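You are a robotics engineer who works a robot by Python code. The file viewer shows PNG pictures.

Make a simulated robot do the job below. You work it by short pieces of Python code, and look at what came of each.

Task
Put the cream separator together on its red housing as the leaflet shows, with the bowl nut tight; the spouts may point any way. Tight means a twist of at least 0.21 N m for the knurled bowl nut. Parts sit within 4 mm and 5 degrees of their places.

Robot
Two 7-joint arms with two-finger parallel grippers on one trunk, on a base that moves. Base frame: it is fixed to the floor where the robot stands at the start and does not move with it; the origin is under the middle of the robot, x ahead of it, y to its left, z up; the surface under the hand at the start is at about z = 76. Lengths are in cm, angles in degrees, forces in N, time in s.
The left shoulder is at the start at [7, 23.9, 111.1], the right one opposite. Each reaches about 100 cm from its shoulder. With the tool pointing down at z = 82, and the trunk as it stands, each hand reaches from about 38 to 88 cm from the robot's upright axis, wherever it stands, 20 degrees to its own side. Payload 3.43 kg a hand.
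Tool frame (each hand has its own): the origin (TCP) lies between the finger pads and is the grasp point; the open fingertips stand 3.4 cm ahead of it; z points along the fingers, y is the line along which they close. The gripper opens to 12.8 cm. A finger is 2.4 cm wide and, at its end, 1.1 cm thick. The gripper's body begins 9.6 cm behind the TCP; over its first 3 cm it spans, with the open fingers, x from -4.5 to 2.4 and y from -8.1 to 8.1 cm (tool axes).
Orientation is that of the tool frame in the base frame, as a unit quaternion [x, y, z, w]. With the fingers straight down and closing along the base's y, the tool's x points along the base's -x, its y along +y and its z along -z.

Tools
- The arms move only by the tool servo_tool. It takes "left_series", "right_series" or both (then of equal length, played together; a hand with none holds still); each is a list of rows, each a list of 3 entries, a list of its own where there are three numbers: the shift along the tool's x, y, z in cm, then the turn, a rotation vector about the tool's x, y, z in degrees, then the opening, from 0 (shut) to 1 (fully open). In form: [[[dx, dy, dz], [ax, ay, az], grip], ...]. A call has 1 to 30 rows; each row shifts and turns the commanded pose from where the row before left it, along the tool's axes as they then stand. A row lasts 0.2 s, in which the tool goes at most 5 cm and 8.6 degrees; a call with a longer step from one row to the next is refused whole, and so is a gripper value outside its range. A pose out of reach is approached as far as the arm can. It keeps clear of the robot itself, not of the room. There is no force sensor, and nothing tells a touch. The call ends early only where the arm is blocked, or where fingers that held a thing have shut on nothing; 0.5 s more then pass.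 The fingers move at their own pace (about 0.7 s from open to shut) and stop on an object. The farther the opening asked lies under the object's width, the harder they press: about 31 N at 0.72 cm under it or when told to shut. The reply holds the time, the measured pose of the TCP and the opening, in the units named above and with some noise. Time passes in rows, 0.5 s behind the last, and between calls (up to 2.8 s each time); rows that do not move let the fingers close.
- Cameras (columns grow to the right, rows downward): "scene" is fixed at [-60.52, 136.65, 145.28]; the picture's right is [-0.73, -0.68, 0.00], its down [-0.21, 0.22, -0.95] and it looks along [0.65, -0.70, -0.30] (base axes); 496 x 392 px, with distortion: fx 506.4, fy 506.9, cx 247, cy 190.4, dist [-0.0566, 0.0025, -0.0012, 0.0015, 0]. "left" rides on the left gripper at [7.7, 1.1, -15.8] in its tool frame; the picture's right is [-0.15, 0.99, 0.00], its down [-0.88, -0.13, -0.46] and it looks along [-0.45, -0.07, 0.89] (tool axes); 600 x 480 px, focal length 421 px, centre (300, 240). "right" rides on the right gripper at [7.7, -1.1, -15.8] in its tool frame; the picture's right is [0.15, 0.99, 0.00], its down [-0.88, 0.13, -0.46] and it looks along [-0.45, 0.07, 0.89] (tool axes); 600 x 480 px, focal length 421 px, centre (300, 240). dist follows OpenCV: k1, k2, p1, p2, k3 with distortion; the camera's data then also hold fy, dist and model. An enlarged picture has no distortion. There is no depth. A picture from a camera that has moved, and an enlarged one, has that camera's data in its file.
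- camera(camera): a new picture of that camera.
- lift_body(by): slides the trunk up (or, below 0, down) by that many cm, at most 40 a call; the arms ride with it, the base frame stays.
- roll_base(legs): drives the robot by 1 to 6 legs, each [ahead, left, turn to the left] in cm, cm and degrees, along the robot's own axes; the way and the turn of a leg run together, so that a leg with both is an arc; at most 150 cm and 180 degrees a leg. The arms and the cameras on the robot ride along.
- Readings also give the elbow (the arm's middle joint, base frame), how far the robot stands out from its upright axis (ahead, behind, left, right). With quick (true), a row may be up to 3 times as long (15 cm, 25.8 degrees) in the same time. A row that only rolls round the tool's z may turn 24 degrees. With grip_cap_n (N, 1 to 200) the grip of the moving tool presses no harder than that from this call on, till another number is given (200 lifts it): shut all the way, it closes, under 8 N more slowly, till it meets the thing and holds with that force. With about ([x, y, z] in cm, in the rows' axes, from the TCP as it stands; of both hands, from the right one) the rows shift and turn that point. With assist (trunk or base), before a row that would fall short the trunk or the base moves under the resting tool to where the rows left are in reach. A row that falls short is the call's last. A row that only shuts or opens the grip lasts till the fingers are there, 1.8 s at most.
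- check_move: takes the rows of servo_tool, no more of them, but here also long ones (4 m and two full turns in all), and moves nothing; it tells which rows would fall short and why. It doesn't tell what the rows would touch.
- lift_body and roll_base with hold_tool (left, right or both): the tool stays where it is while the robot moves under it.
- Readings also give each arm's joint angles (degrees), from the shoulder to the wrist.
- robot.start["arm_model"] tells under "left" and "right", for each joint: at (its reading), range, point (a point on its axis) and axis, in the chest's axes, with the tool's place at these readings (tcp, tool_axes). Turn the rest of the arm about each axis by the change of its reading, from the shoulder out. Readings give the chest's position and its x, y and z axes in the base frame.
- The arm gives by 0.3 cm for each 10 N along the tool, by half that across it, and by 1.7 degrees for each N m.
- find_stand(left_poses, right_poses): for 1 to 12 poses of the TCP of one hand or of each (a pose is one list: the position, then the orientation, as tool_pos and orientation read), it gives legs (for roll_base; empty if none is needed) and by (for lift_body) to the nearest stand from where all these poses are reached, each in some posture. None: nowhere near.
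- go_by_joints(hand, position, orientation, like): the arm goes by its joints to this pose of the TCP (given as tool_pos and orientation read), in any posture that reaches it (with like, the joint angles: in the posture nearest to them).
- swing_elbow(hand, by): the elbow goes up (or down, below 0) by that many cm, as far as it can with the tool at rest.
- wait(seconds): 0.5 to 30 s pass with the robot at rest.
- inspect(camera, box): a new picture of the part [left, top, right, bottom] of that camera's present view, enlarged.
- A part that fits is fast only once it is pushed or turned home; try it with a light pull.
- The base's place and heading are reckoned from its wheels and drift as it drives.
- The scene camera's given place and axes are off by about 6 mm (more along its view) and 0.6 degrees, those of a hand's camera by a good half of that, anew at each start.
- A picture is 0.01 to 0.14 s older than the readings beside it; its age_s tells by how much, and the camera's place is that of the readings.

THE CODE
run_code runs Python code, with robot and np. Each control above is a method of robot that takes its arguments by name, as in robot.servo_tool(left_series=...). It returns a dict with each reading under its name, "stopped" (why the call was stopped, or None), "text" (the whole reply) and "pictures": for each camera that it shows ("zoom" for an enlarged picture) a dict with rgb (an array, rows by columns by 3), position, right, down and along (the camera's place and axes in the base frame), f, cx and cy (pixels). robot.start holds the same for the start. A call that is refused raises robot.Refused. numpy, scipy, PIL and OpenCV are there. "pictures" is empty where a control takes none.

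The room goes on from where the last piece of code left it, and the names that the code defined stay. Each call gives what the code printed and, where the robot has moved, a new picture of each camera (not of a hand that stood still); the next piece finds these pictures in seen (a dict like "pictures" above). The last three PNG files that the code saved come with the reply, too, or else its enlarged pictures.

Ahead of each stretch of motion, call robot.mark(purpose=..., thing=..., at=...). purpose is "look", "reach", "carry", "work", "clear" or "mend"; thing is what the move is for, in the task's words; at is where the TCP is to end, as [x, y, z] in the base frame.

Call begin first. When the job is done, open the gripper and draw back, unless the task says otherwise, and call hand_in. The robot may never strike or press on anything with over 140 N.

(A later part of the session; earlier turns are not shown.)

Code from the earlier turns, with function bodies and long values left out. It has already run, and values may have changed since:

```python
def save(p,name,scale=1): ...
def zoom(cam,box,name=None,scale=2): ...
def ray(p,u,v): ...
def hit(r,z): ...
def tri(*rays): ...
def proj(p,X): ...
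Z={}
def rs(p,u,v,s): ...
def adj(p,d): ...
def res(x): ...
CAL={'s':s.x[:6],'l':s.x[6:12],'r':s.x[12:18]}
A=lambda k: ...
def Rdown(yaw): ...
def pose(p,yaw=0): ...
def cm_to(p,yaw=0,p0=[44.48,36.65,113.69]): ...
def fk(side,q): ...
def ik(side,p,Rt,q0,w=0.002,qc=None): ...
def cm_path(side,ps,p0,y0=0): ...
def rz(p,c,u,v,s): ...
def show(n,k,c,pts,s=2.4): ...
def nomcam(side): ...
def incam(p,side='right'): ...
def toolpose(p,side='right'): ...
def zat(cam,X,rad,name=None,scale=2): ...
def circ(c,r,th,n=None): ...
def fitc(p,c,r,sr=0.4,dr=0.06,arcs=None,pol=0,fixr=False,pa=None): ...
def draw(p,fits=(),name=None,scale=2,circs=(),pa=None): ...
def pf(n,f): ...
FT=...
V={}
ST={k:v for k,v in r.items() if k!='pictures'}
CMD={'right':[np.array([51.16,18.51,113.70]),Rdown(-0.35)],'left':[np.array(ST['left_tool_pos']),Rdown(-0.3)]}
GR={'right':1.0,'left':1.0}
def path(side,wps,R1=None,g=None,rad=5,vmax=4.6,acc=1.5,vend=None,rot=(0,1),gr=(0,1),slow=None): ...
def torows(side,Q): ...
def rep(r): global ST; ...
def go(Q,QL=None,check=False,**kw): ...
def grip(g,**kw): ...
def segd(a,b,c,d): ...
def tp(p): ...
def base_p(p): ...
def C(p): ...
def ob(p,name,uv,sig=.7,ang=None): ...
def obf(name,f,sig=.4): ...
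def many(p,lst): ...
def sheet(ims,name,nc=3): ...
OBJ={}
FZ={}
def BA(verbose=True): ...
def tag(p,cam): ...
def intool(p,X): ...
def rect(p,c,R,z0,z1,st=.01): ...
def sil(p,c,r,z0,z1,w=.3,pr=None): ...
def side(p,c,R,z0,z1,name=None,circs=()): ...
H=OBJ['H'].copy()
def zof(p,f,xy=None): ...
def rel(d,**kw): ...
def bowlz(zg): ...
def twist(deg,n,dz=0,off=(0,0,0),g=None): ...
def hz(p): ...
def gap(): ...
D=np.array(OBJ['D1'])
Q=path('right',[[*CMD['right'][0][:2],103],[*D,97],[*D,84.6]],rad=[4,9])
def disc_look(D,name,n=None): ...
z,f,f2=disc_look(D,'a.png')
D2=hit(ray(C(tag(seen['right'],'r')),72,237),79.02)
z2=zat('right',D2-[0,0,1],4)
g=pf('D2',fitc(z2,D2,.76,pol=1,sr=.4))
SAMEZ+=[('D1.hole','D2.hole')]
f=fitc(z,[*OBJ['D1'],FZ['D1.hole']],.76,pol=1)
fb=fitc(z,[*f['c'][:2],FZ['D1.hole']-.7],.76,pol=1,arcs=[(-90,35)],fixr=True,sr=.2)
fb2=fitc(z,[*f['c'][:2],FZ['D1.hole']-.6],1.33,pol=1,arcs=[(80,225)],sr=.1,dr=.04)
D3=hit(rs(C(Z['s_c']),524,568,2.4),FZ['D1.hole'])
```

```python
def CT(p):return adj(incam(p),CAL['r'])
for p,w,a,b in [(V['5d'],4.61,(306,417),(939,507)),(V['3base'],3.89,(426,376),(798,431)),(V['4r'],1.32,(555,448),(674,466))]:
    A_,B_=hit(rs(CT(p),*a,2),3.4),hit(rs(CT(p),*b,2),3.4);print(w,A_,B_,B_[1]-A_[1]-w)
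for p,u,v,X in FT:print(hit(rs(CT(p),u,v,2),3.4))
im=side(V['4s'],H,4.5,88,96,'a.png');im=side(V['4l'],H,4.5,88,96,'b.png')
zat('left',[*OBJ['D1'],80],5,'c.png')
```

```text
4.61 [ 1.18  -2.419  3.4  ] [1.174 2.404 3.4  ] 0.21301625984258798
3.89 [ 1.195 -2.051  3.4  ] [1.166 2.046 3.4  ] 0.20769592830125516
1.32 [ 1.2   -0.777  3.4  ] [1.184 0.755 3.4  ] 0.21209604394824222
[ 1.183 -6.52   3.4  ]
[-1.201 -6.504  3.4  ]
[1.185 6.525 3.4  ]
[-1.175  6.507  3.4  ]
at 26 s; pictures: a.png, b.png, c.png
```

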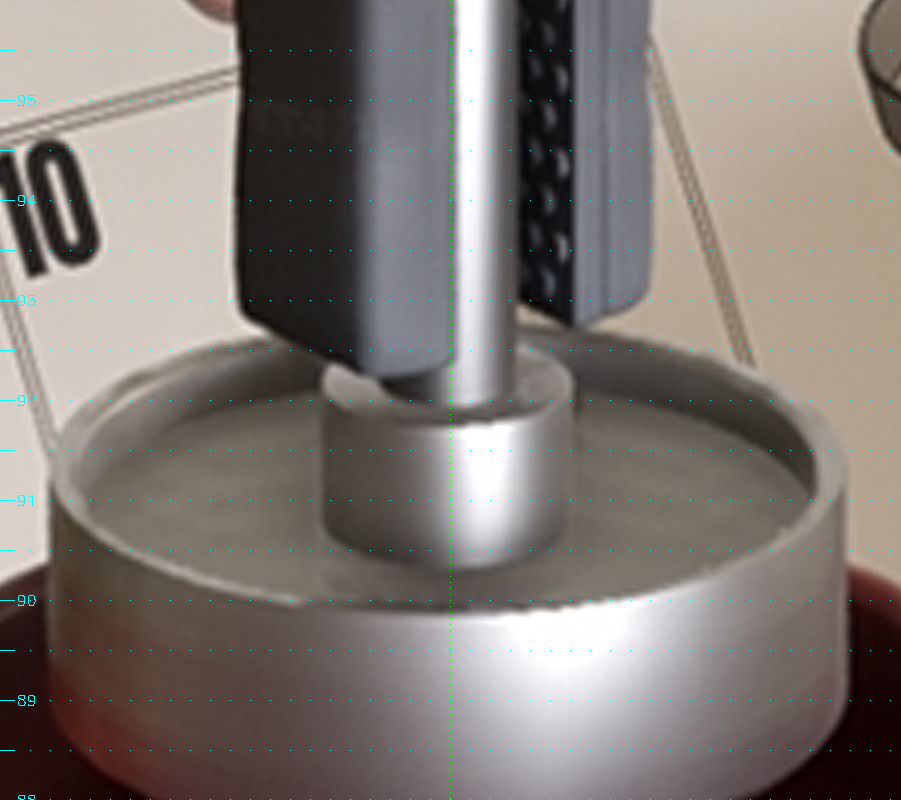

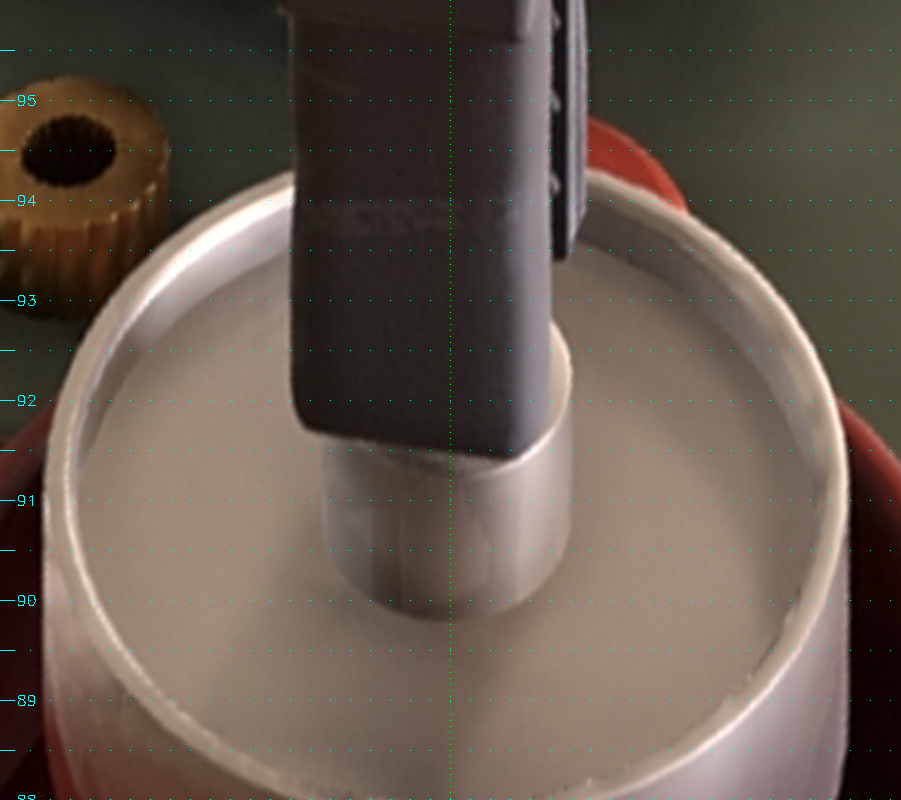

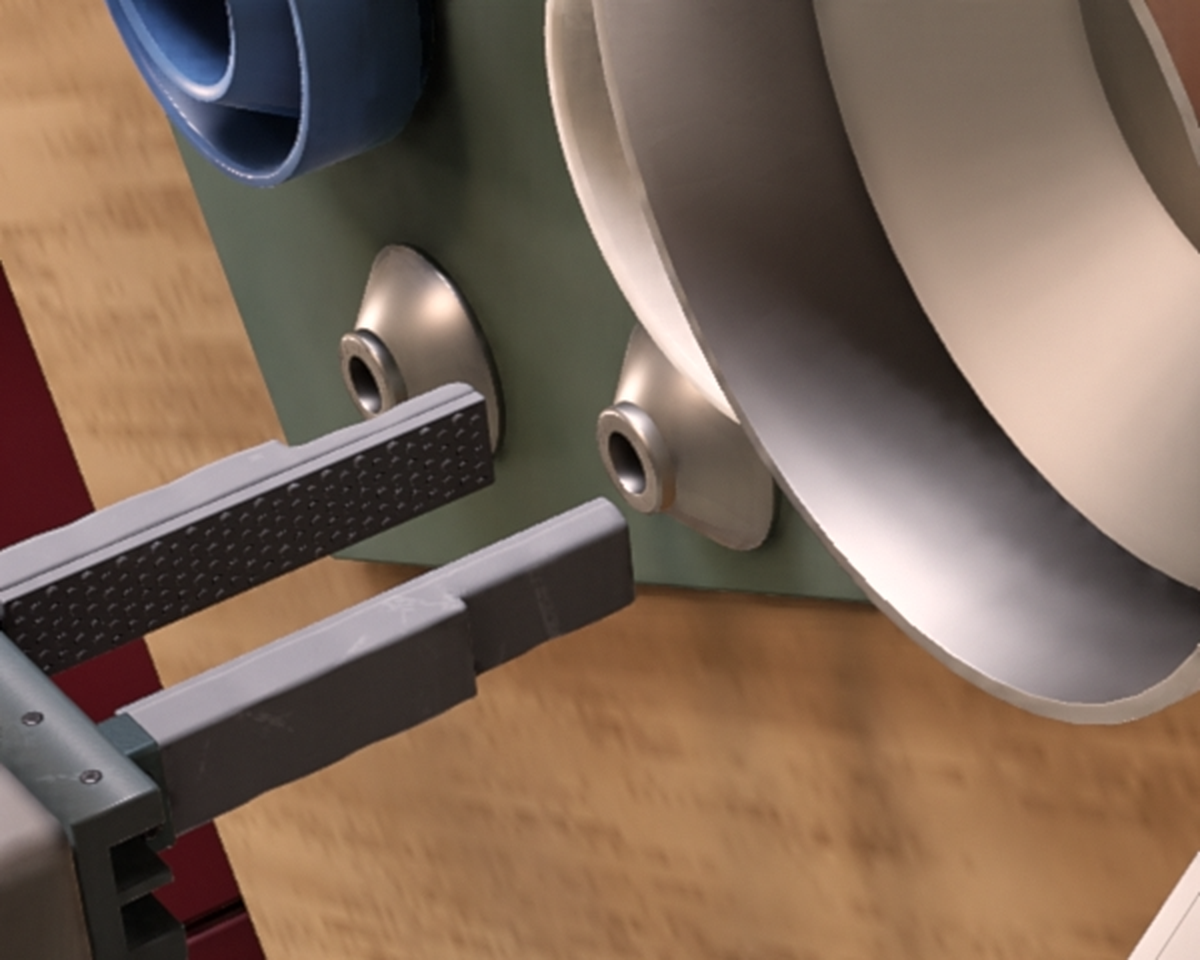

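```python
zl=zat('left',[*OBJ['D1'],80],5);t_,R_=tp(V['5d']);fp=t_+R_.apply([0,-2.41,3.4])
a=rz(C(zl),fp,489,440,2);b=rz(C(zl),f['c'],626,464,2);print(a,b,a[1]-b[1],fp[2]-f['c'][2])
t_,R_=tp(V['4r']);c4=np.array([53.5,47.83])
print(rz(C(V['4s']),c4+[.1-1.2,-.77],649,333,2.4),zof(V['4s'],fitc(V['4s'],[*H,91.4],3.99,pol=-1),c4))
```

```text
[ 0.15 81.17] [ 0.08 79.22] 1.9500000000000028 1.8733752372226178
[-0.06 92.81] [ 0.01 91.25]
at 26 s; pictures: 275_zoom.png
```

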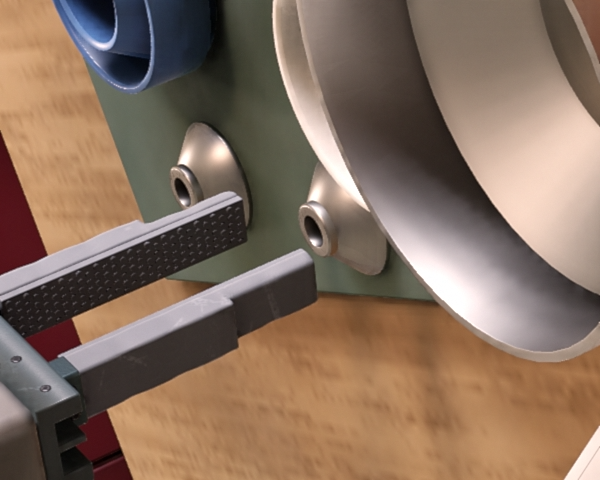

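```python
def fit_t(p,X,r,**kw):
    # circle given in the tool frame; depth follows from its known radius
    pa=CT(p);f=fitc(p,X,r,pa=pa,**kw);f['X']=pa['position']+(f['c']-pa['position'])*r/f['r'];return f
f0=fit_t(V['5d'],[-.05,.12,7.24],2.88,pol=-1,sr=.2,dr=.05);print(f0['c'],f0['r'],f0['inl']);RD=f0['r']
f0=fit_t(V['5d'],[-.05,.12,5.276],.76,pol=1,sr=.2,dr=.02);print(f0['c'],f0['r'],f0['inl']);RH=f0['r']
d=CMD['right'][1].apply([-.046,.123,0])
r=go(path('right',[CMD['right'][0]+d+[0,0,-2.38]],g=4/12.8,vmax=1))
def disc_t(zh=2.9,name='a.png',sr=.4):
    z=zoom('right',[210,125,390,269]);z=tag(z,'r')
    a=fit_t(z,[0,0,zh],RH,pol=1,sr=sr,dr=.03);b=fit_t(z,[*a['c'][:2],zh+1.964],RD,pol=-1,sr=.3,dr=.08)
    print('hole',a['c'],a['X'],round(a['inl'],2),'rim',b['c'],b['X']-[0,0,1.964],round(b['inl'],2));draw(z,[a,b],name);return z,a,b
z,a,b=disc_t();zat('left',[*OBJ['D1'],80],5,'b.png')
```

```text
[-0.061  0.124  7.24 ] 2.8940827352385177 0.65
[-0.046  0.123  5.276] 0.7590807107638996 0.8833333333333333
t 27.7 stop None cmd [ 67.03 -13.54  82.22] err [-0.05  0.06  0.06] rot [-0.47 -0.    0.12] w 3.94 J [88.9, 51.3, -95.9, 80.8, -89.9, 83.2, -122.8] chest [0.19, 28.8, 111.01]
hole [ 0.14  -0.157  2.9  ] [ 0.08  -0.149  3.045] 0.85 rim [ 0.13  -0.14   4.864] [ 0.056 -0.131  3.099] 0.57
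at 28 s; pictures: scene, right, a.png, b.png
```

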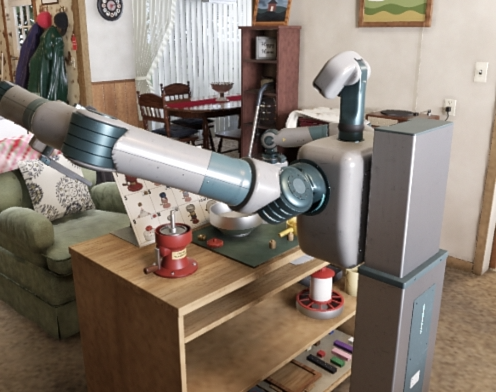

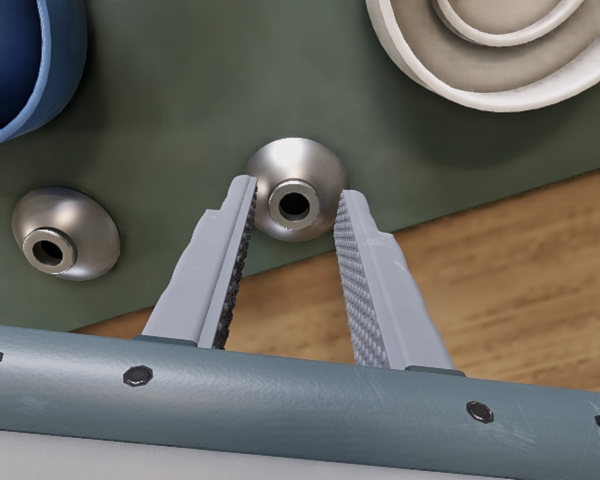

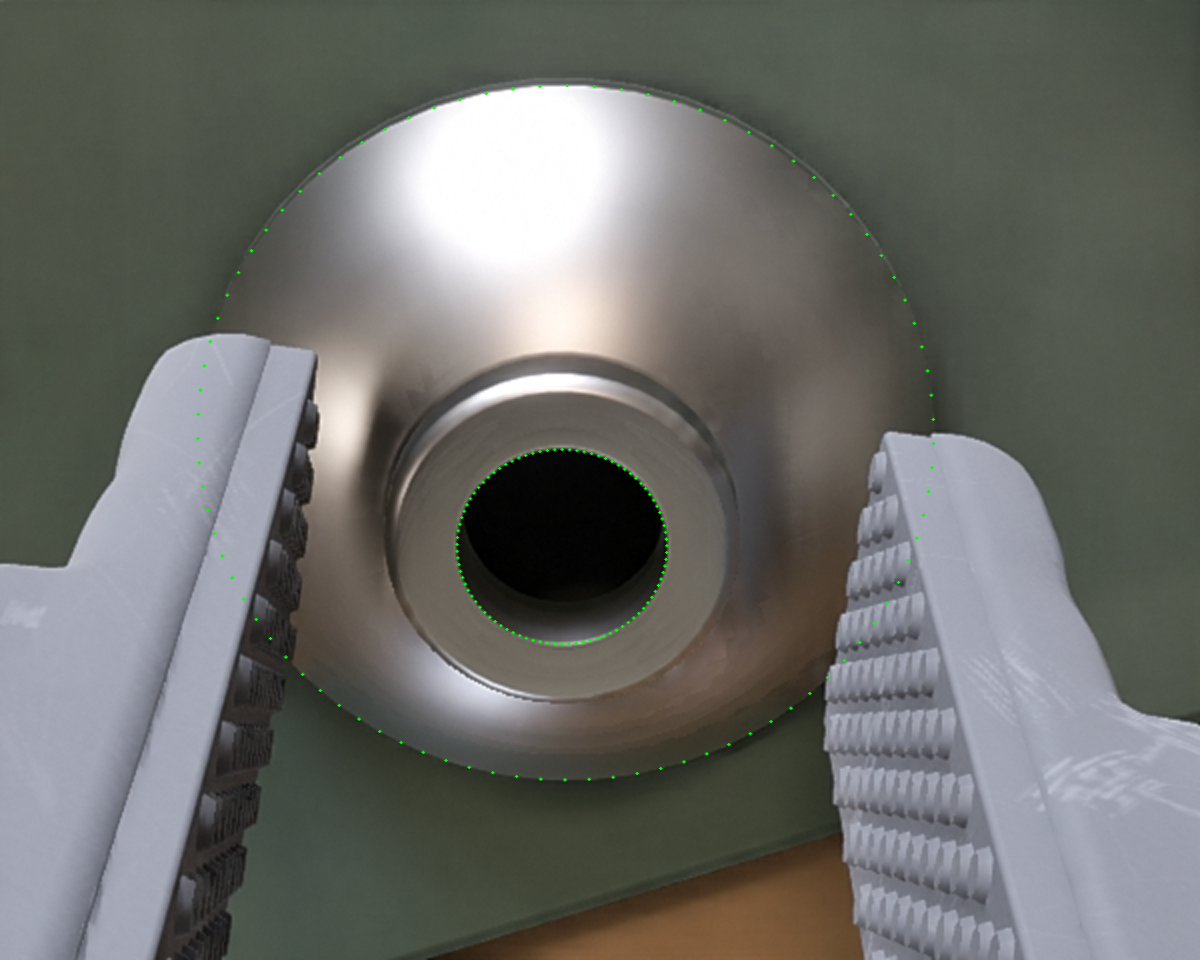

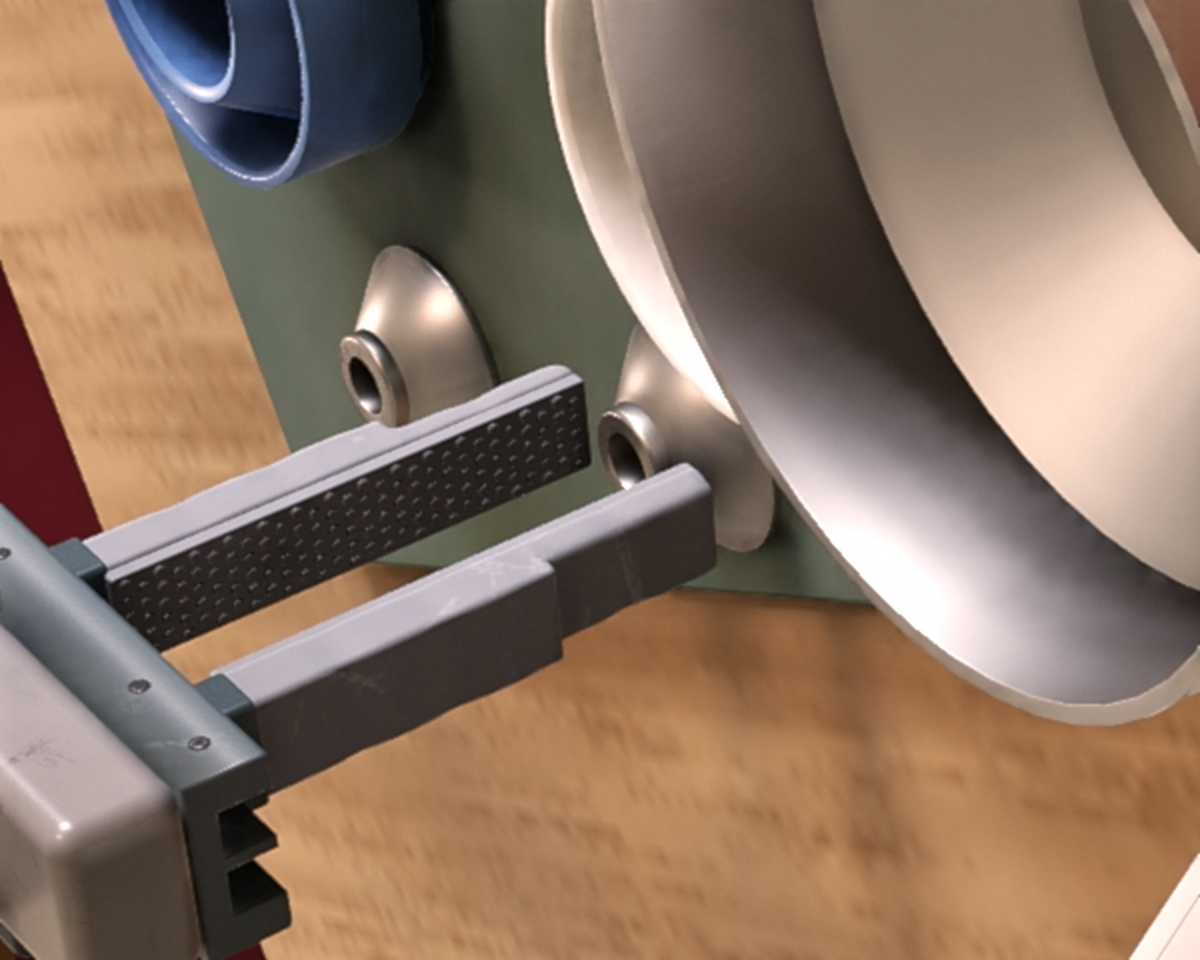

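```python
def wait(s=.5):r=robot.wait(seconds=s);rep(r);return r
wait(.6);z,a,b=disc_t(name=None)
```

```text
t 28.3 stop None cmd [ 67.03 -13.54  82.22] err [-0.05  0.06  0.06] rot [-0.47 -0.    0.12] w 3.94 J [88.9, 51.3, -95.9, 80.8, -89.9, 83.2, -122.8] chest [0.2, 28.8, 111.01]
hole [ 0.142 -0.162  2.9  ] [ 0.078 -0.154  3.055] 0.85 rim [ 0.131 -0.147  4.864] [ 0.053 -0.138  3.109] 0.57
at 28 s; pictures: scene, 282_zoom.png
```

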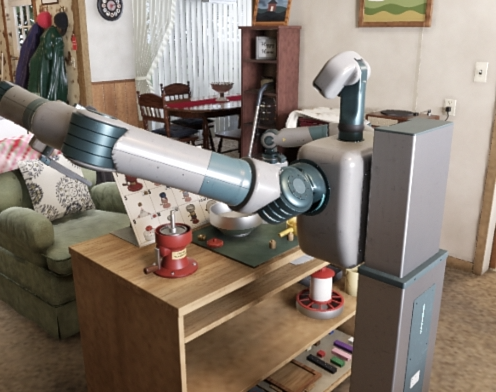

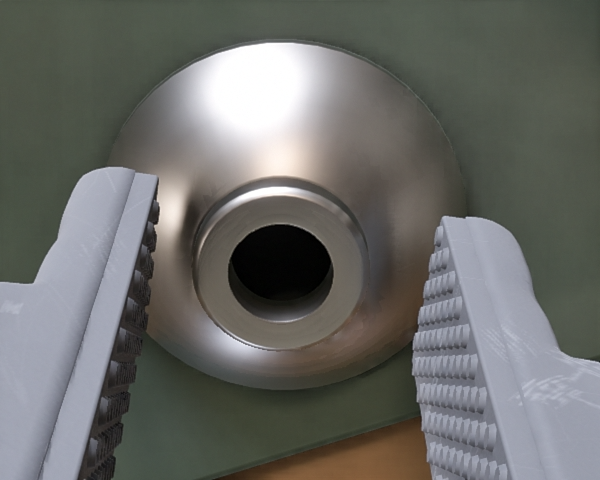

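```python
def nudge(dt,n=2):
    p,R=CMD['right'];return [(p+R.apply(dt),R,GR['right'])]*n
r=go(nudge([.03,-.07,.16]));z,a,b=disc_t(name=None)
if 2.8<(a['X'][2]+b['X'][2]-1.964)/2<3.0:
    r=grip(0);z,a,b=disc_t()
```

```text
t 28.9 stop None cmd [ 66.97 -13.59  82.06] err [ 0.1   0.15 -0.07] rot [-0.47 -0.    0.12] w 3.94 J [88.7, 51.3, -95.9, 80.7, -90.0, 83.1, -122.9] chest [0.2, 28.8, 111.01]
hole [ 0.116 -0.135  2.9  ] [ 0.117 -0.135  2.897] 0.85 rim [ 0.111 -0.122  4.864] [ 0.095 -0.12   2.942] 0.54
t 29.5 stop None cmd [ 66.97 -13.59  82.06] err [ 0.06  0.18 -0.08] rot [-0.44  0.11  0.12] w 2.42 J [88.7, 51.3, -95.9, 80.8, -90.0, 83.1, -122.8] chest [0.21, 28.8, 111.01]
hole [ 0.089 -0.014  2.9  ] [ 0.114 -0.018  2.841] 0.84 rim [0.085 0.002 4.864] [0.085 0.002 2.899] 0.49
at 30 s; pictures: scene, right, a.png
```

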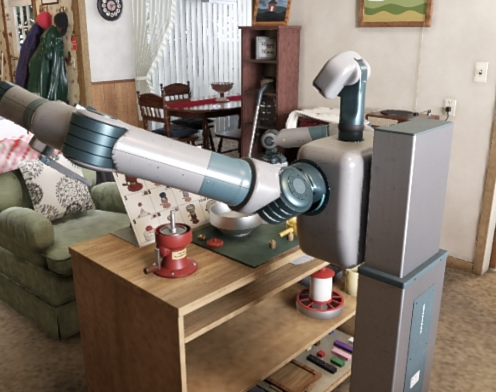

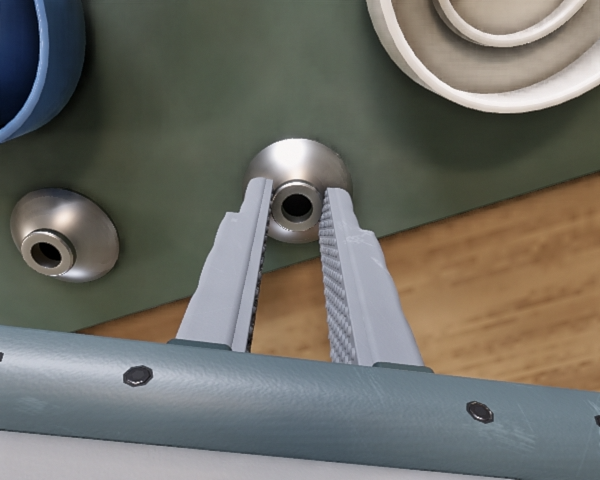

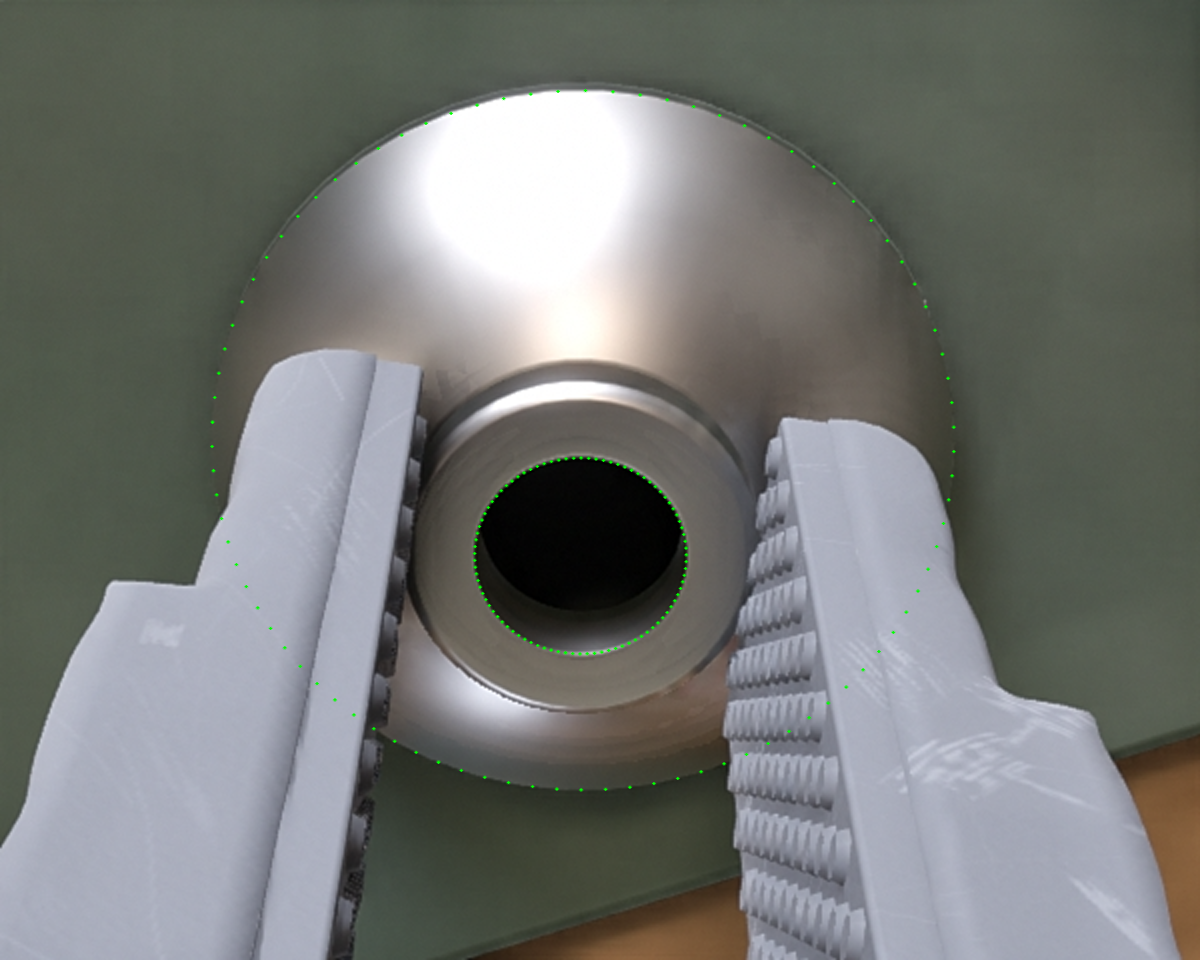

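```python
robot.mark(purpose='carry',thing='first disc',at=[53.5,47.8,93.3])
p=CMD['right'][0];T=[53.51,47.79]
Q=path('right',[[*p[:2],99],[*T,103.3],[*T,99.3]],rad=[9,2.5],slow=(.5,.8),vend=(1,.8))
if go(Q,check=True):r=go(Q)
z,a,b=disc_t()
V['6l']=zat('left',[*H,94],6);V['6s']=zat('scene',[*H,93],7)
sheet([side(V['6l'],H,4.5,89,98),side(V['6s'],H,4.5,89,98)],'b.png',2)
```

```text
22 every row is in reach
t 34.6 stop None cmd [53.51 47.79 99.3 ] err [ 0.01  0.1  -0.13] rot [ 0.06  0.22 -0.02] w 2.42 J [104.5, -8.8, -89.9, 76.9, -75.7, 91.0, -66.5] chest [0.28, 28.99, 111.12]
hole [ 0.085 -0.015  2.9  ] [ 0.168 -0.026  2.699] 0.72 rim [ 0.078 -0.007  4.864] [ 0.085 -0.008  2.881] 0.45
at 35 s; pictures: scene, right, a.png, b.png
```

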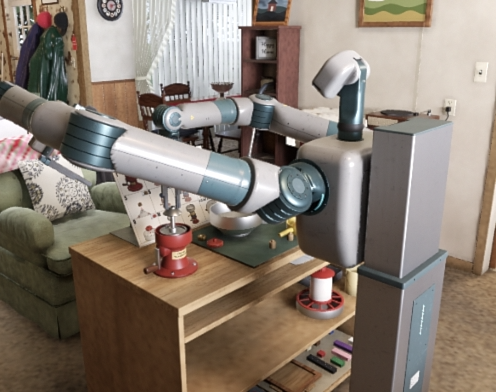

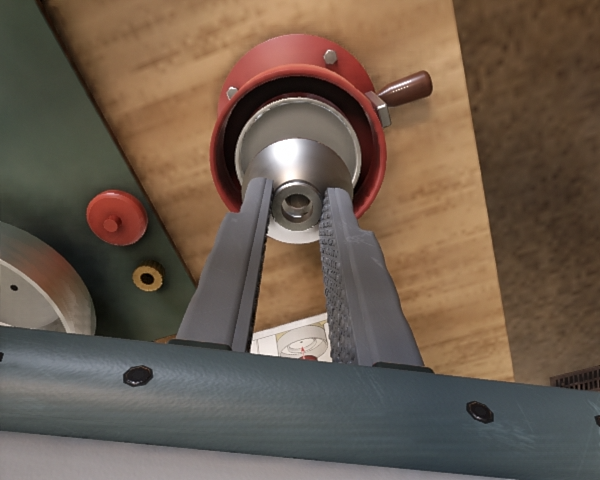

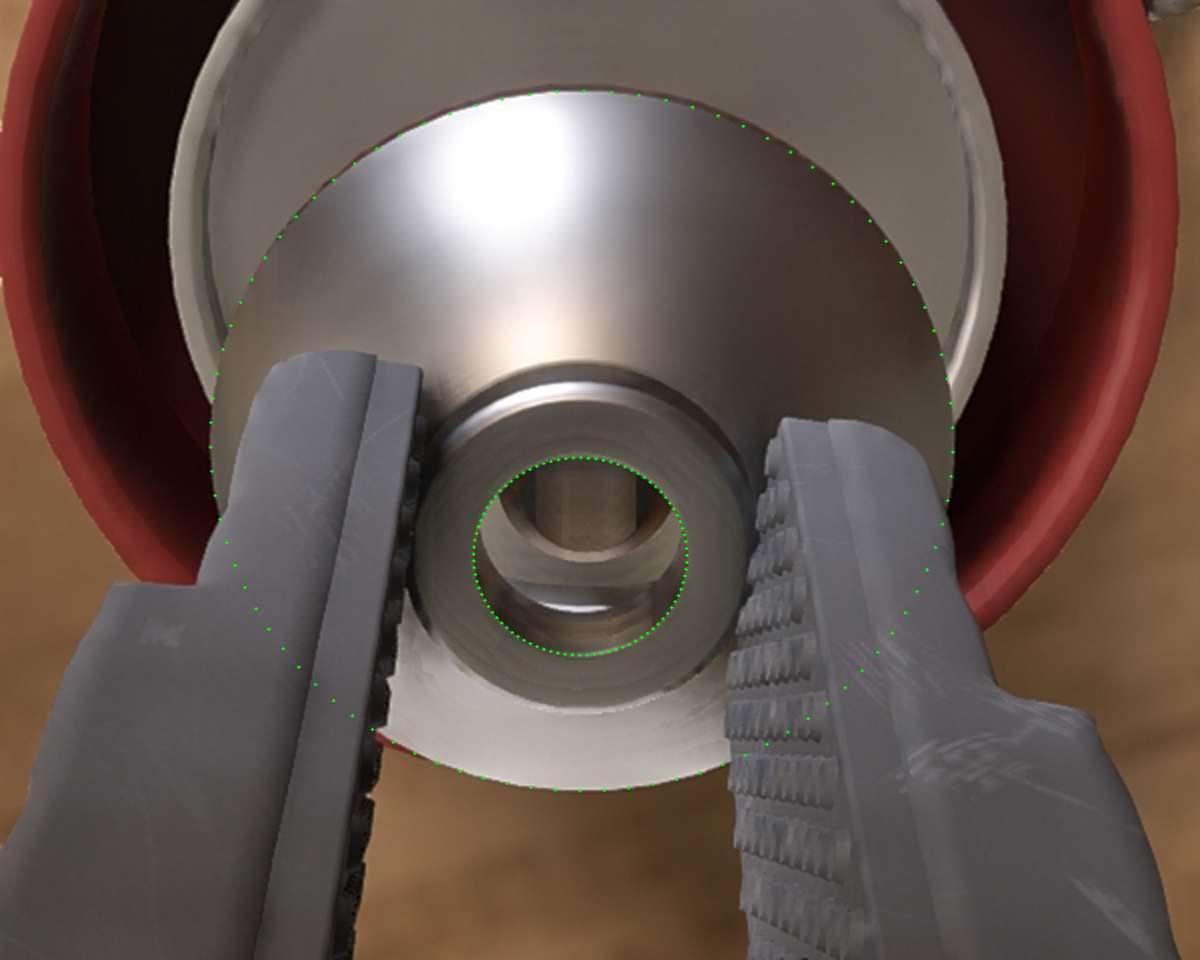

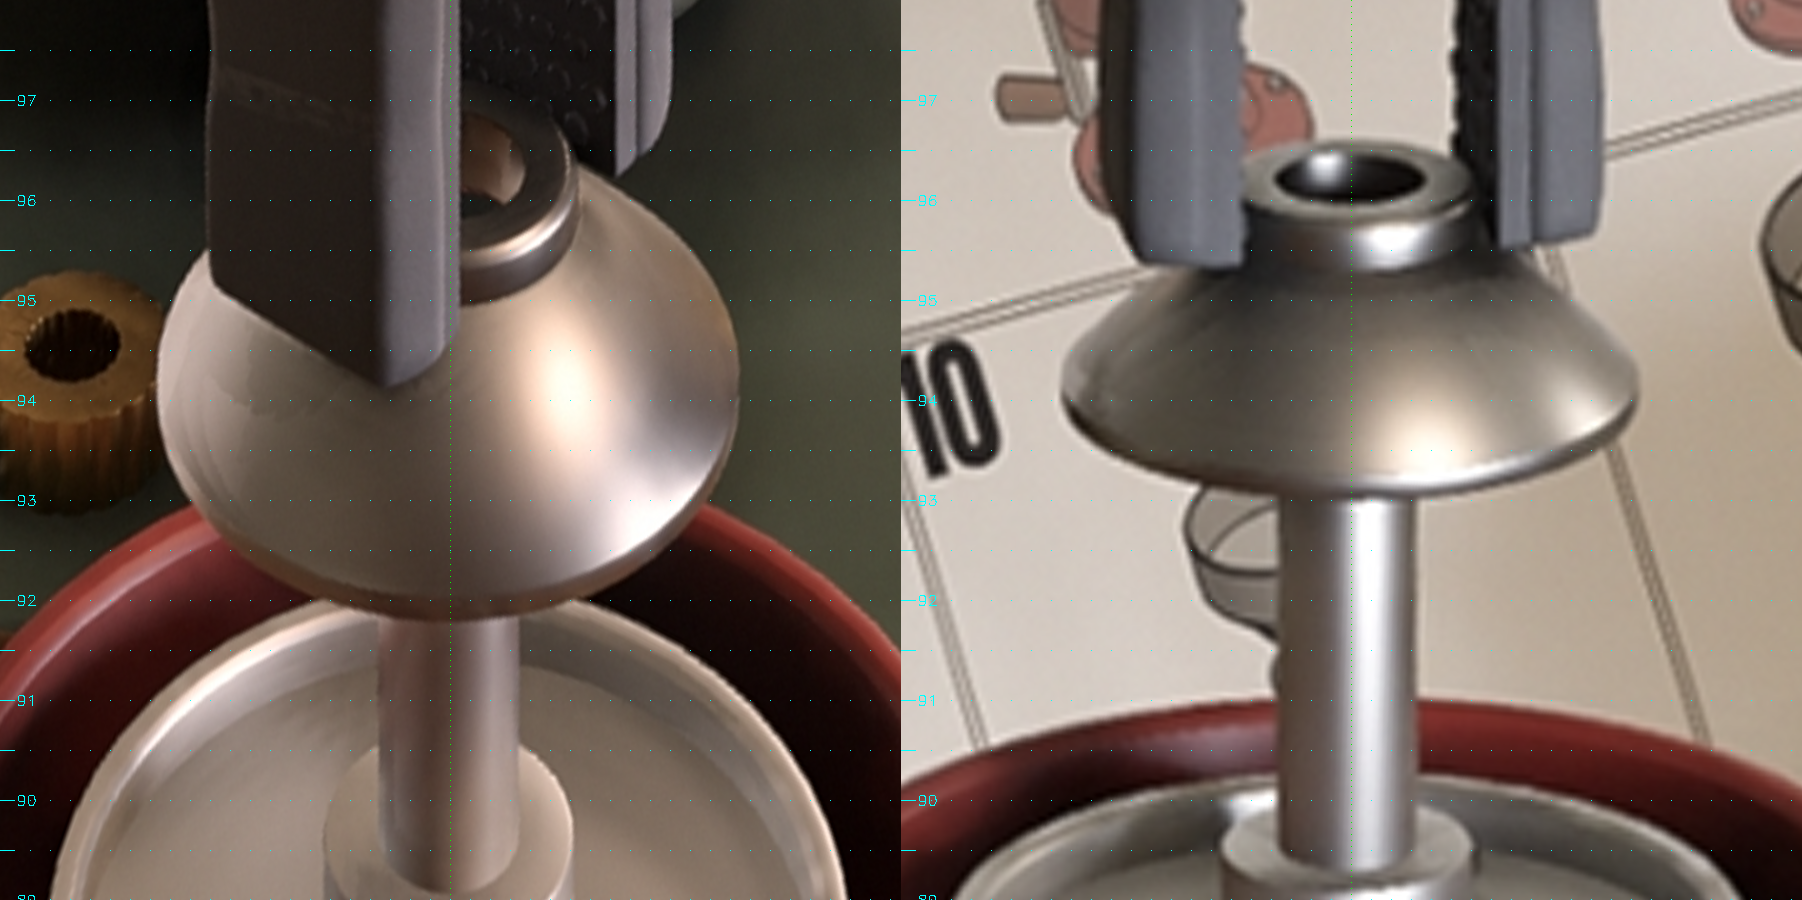

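```python
def zerr():return ST['right_tool_pos'][2]-CMD['right'][0][2]
r=go(rel([0,0,-1.4],vmax=.5))
if zerr()<.35:r=go(rel([0,0,-4.55],vmax=1.1,vend=(.6,.4)))
def views(z0=87,z1=97,R=5,name='b.png'):
    zl=zat('left',[*H,(z0+z1)/2],R*1.3);zs=zat('scene',[*H,(z0+z1)/2],R*1.3)
    sheet([side(zl,H,R,z0,z1),side(zs,H,R,z0,z1)],name,2);return zl,zs
z,a,b=disc_t();zl,zs=views()
```

```text
t 36.1 stop None cmd [53.51 47.79 97.9 ] err [ 0.05  0.03 -0.2 ] rot [ 0.06  0.22 -0.02] w 2.42 J [103.4, -8.6, -90.7, 77.5, -76.6, 90.1, -66.2] chest [0.27, 29.0, 111.12]
t 37.6 stop None cmd [53.51 47.79 93.35] err [0.   0.03 0.24] rot [ 0.11 -0.03 -0.02] w 2.42 J [100.1, -8.3, -93.1, 79.5, -79.5, 87.0, -65.0] chest [0.26, 29.02, 111.13]
hole [0.089 0.003 2.9  ] [ 0.296 -0.026  2.4  ] 0.46 rim [0.078 0.022 4.864] [-0.088  0.046  3.344] 0.27
at 38 s; pictures: scene, right, a.png, b.png
```

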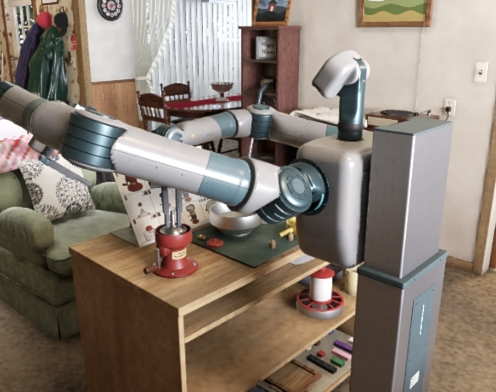

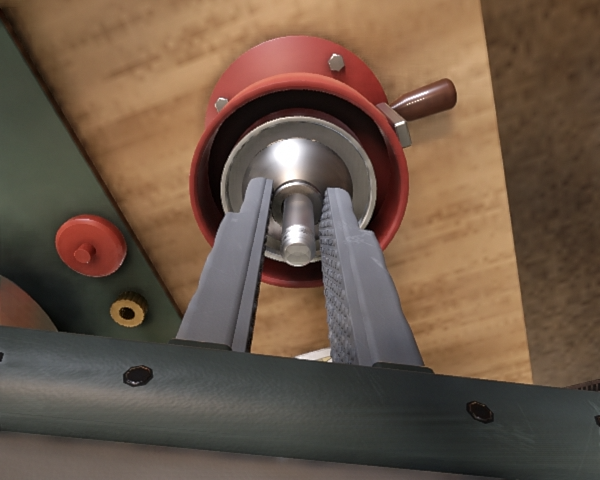

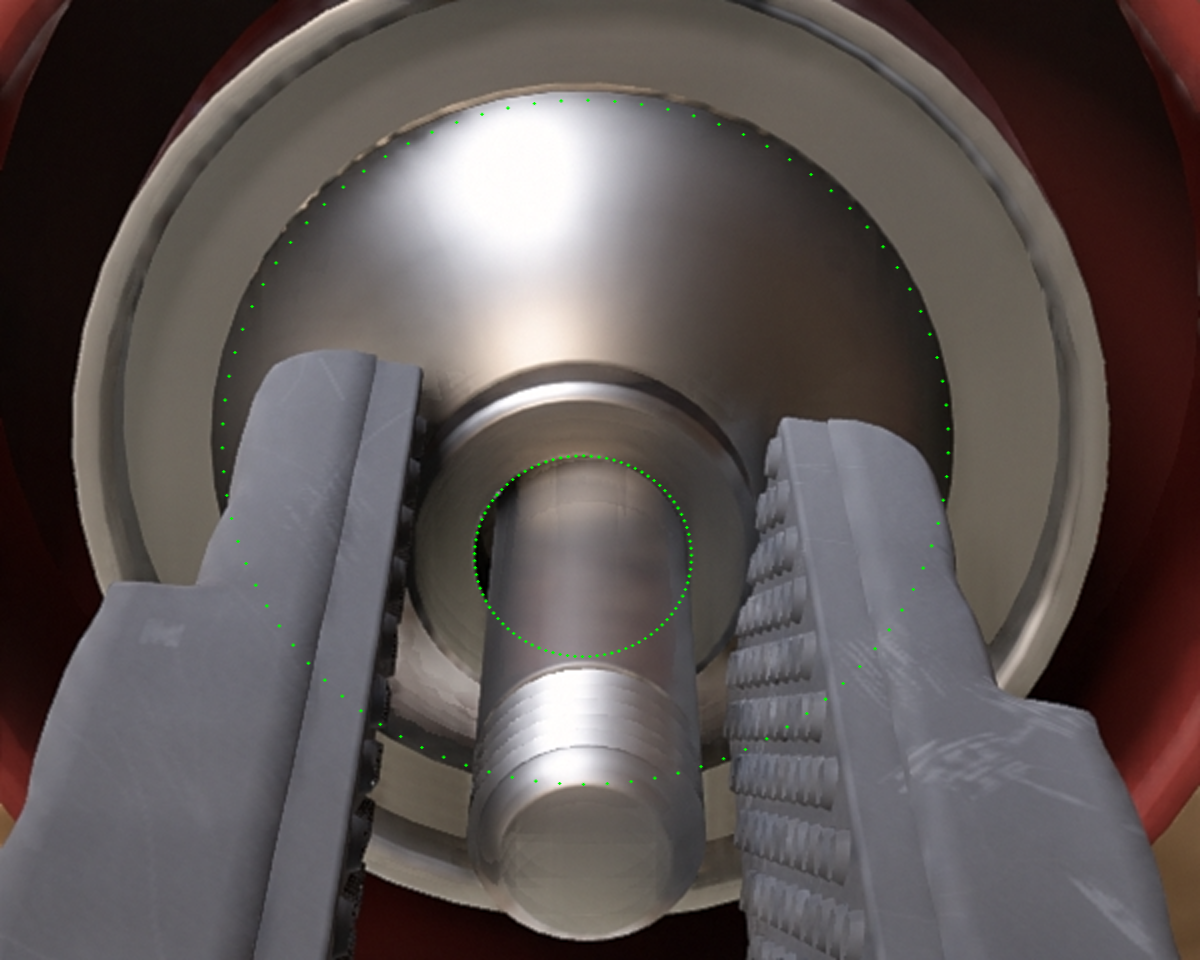

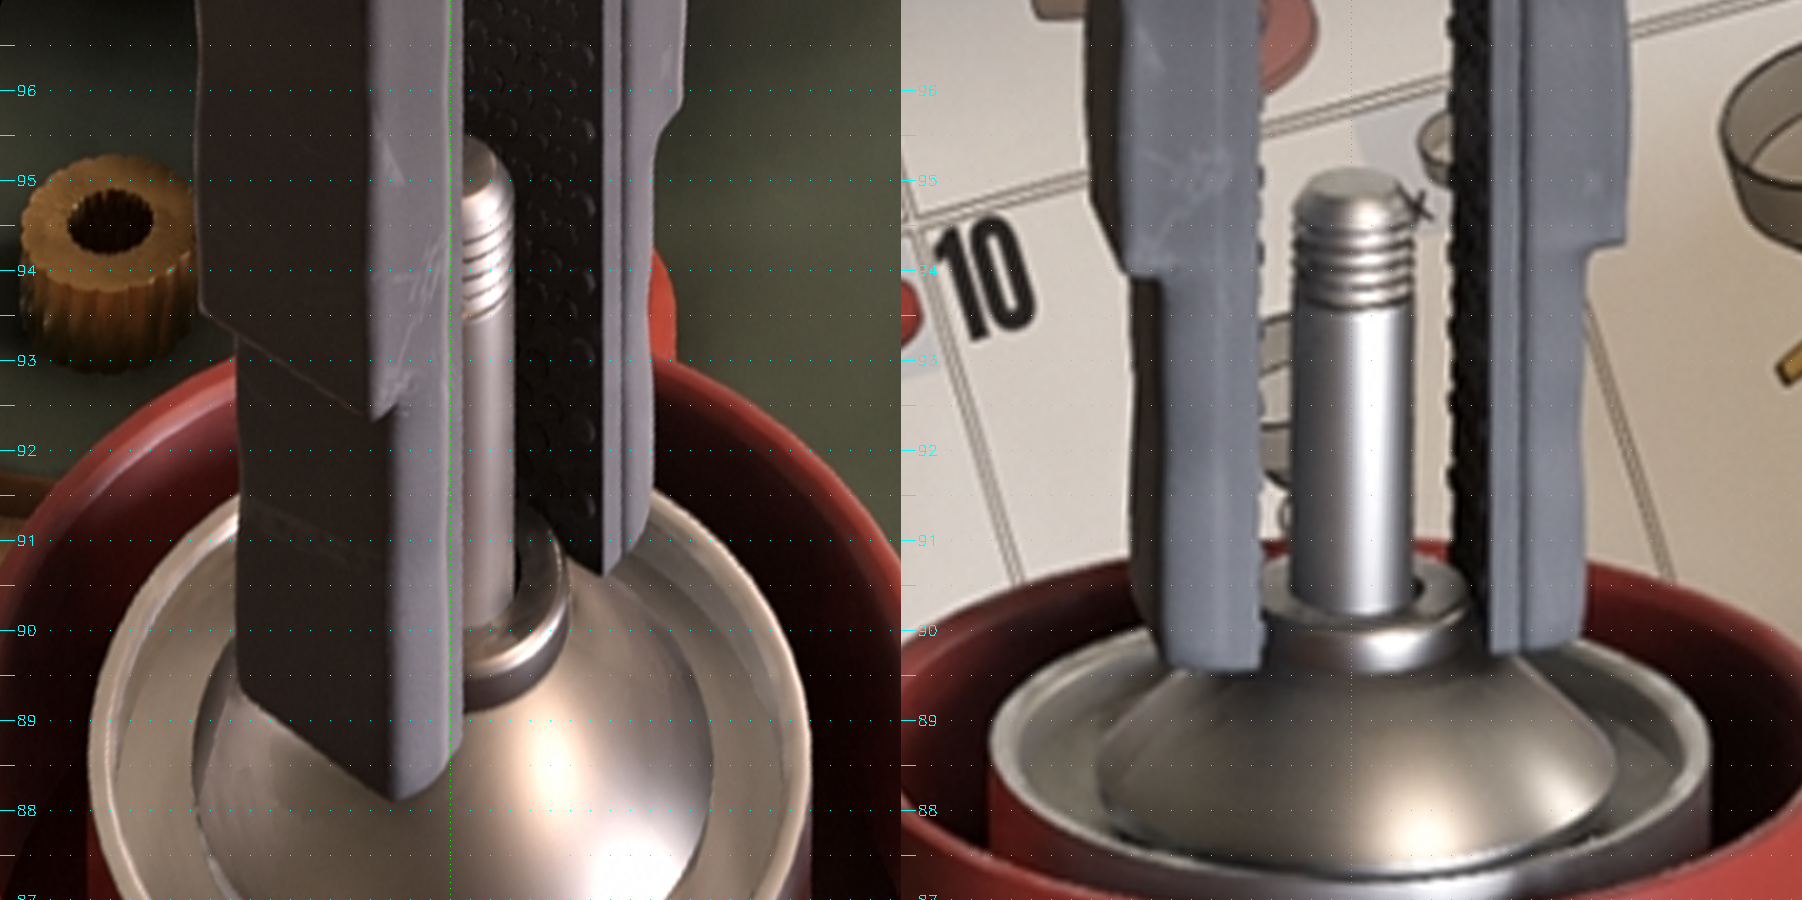

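```python
robot.mark(purpose='clear',thing='first disc',at=[53.5,47.8,101])
r=grip(4.4/12.8)
D=np.array(OBJ['D2'])+[.05,0]
robot.mark(purpose='reach',thing='second disc',at=[*map(float,D),82])
Q=path('right',[[*CMD['right'][0][:2],103],[*D,97],[*D,83.3]],rad=[4,9],vend=(.8,.8))
if go(Q,check=True):r=go(Q)
z,a,b=disc_t(4.1);zl,zs=views()
```

```text
t 38.2 stop None cmd [53.51 47.79 93.35] err [ 0.06 -0.22 -0.14] rot [ 0.11 -0.03 -0.02] w 4.46 J [99.9, -8.2, -93.3, 79.7, -79.7, 86.9, -64.9] chest [0.29, 28.98, 111.11]
24 every row is in reach
t 44.3 stop None cmd [ 65.19 -26.26  83.3 ] err [-0.13 -0.09 -0.15] rot [-0.06  0.25 -0.02] w 4.46 J [88.4, 59.1, -94.2, 72.3, -89.2, 84.4, -139.1] chest [0.36, 28.72, 111.11]
hole [-0.17  -0.006  4.1  ] [-0.111 -0.014  3.953] 0.89 rim [-0.181  0.002  6.064] [-0.148 -0.003  4.012] 0.68
at 44 s; pictures: scene, right, a.png, b.png
```

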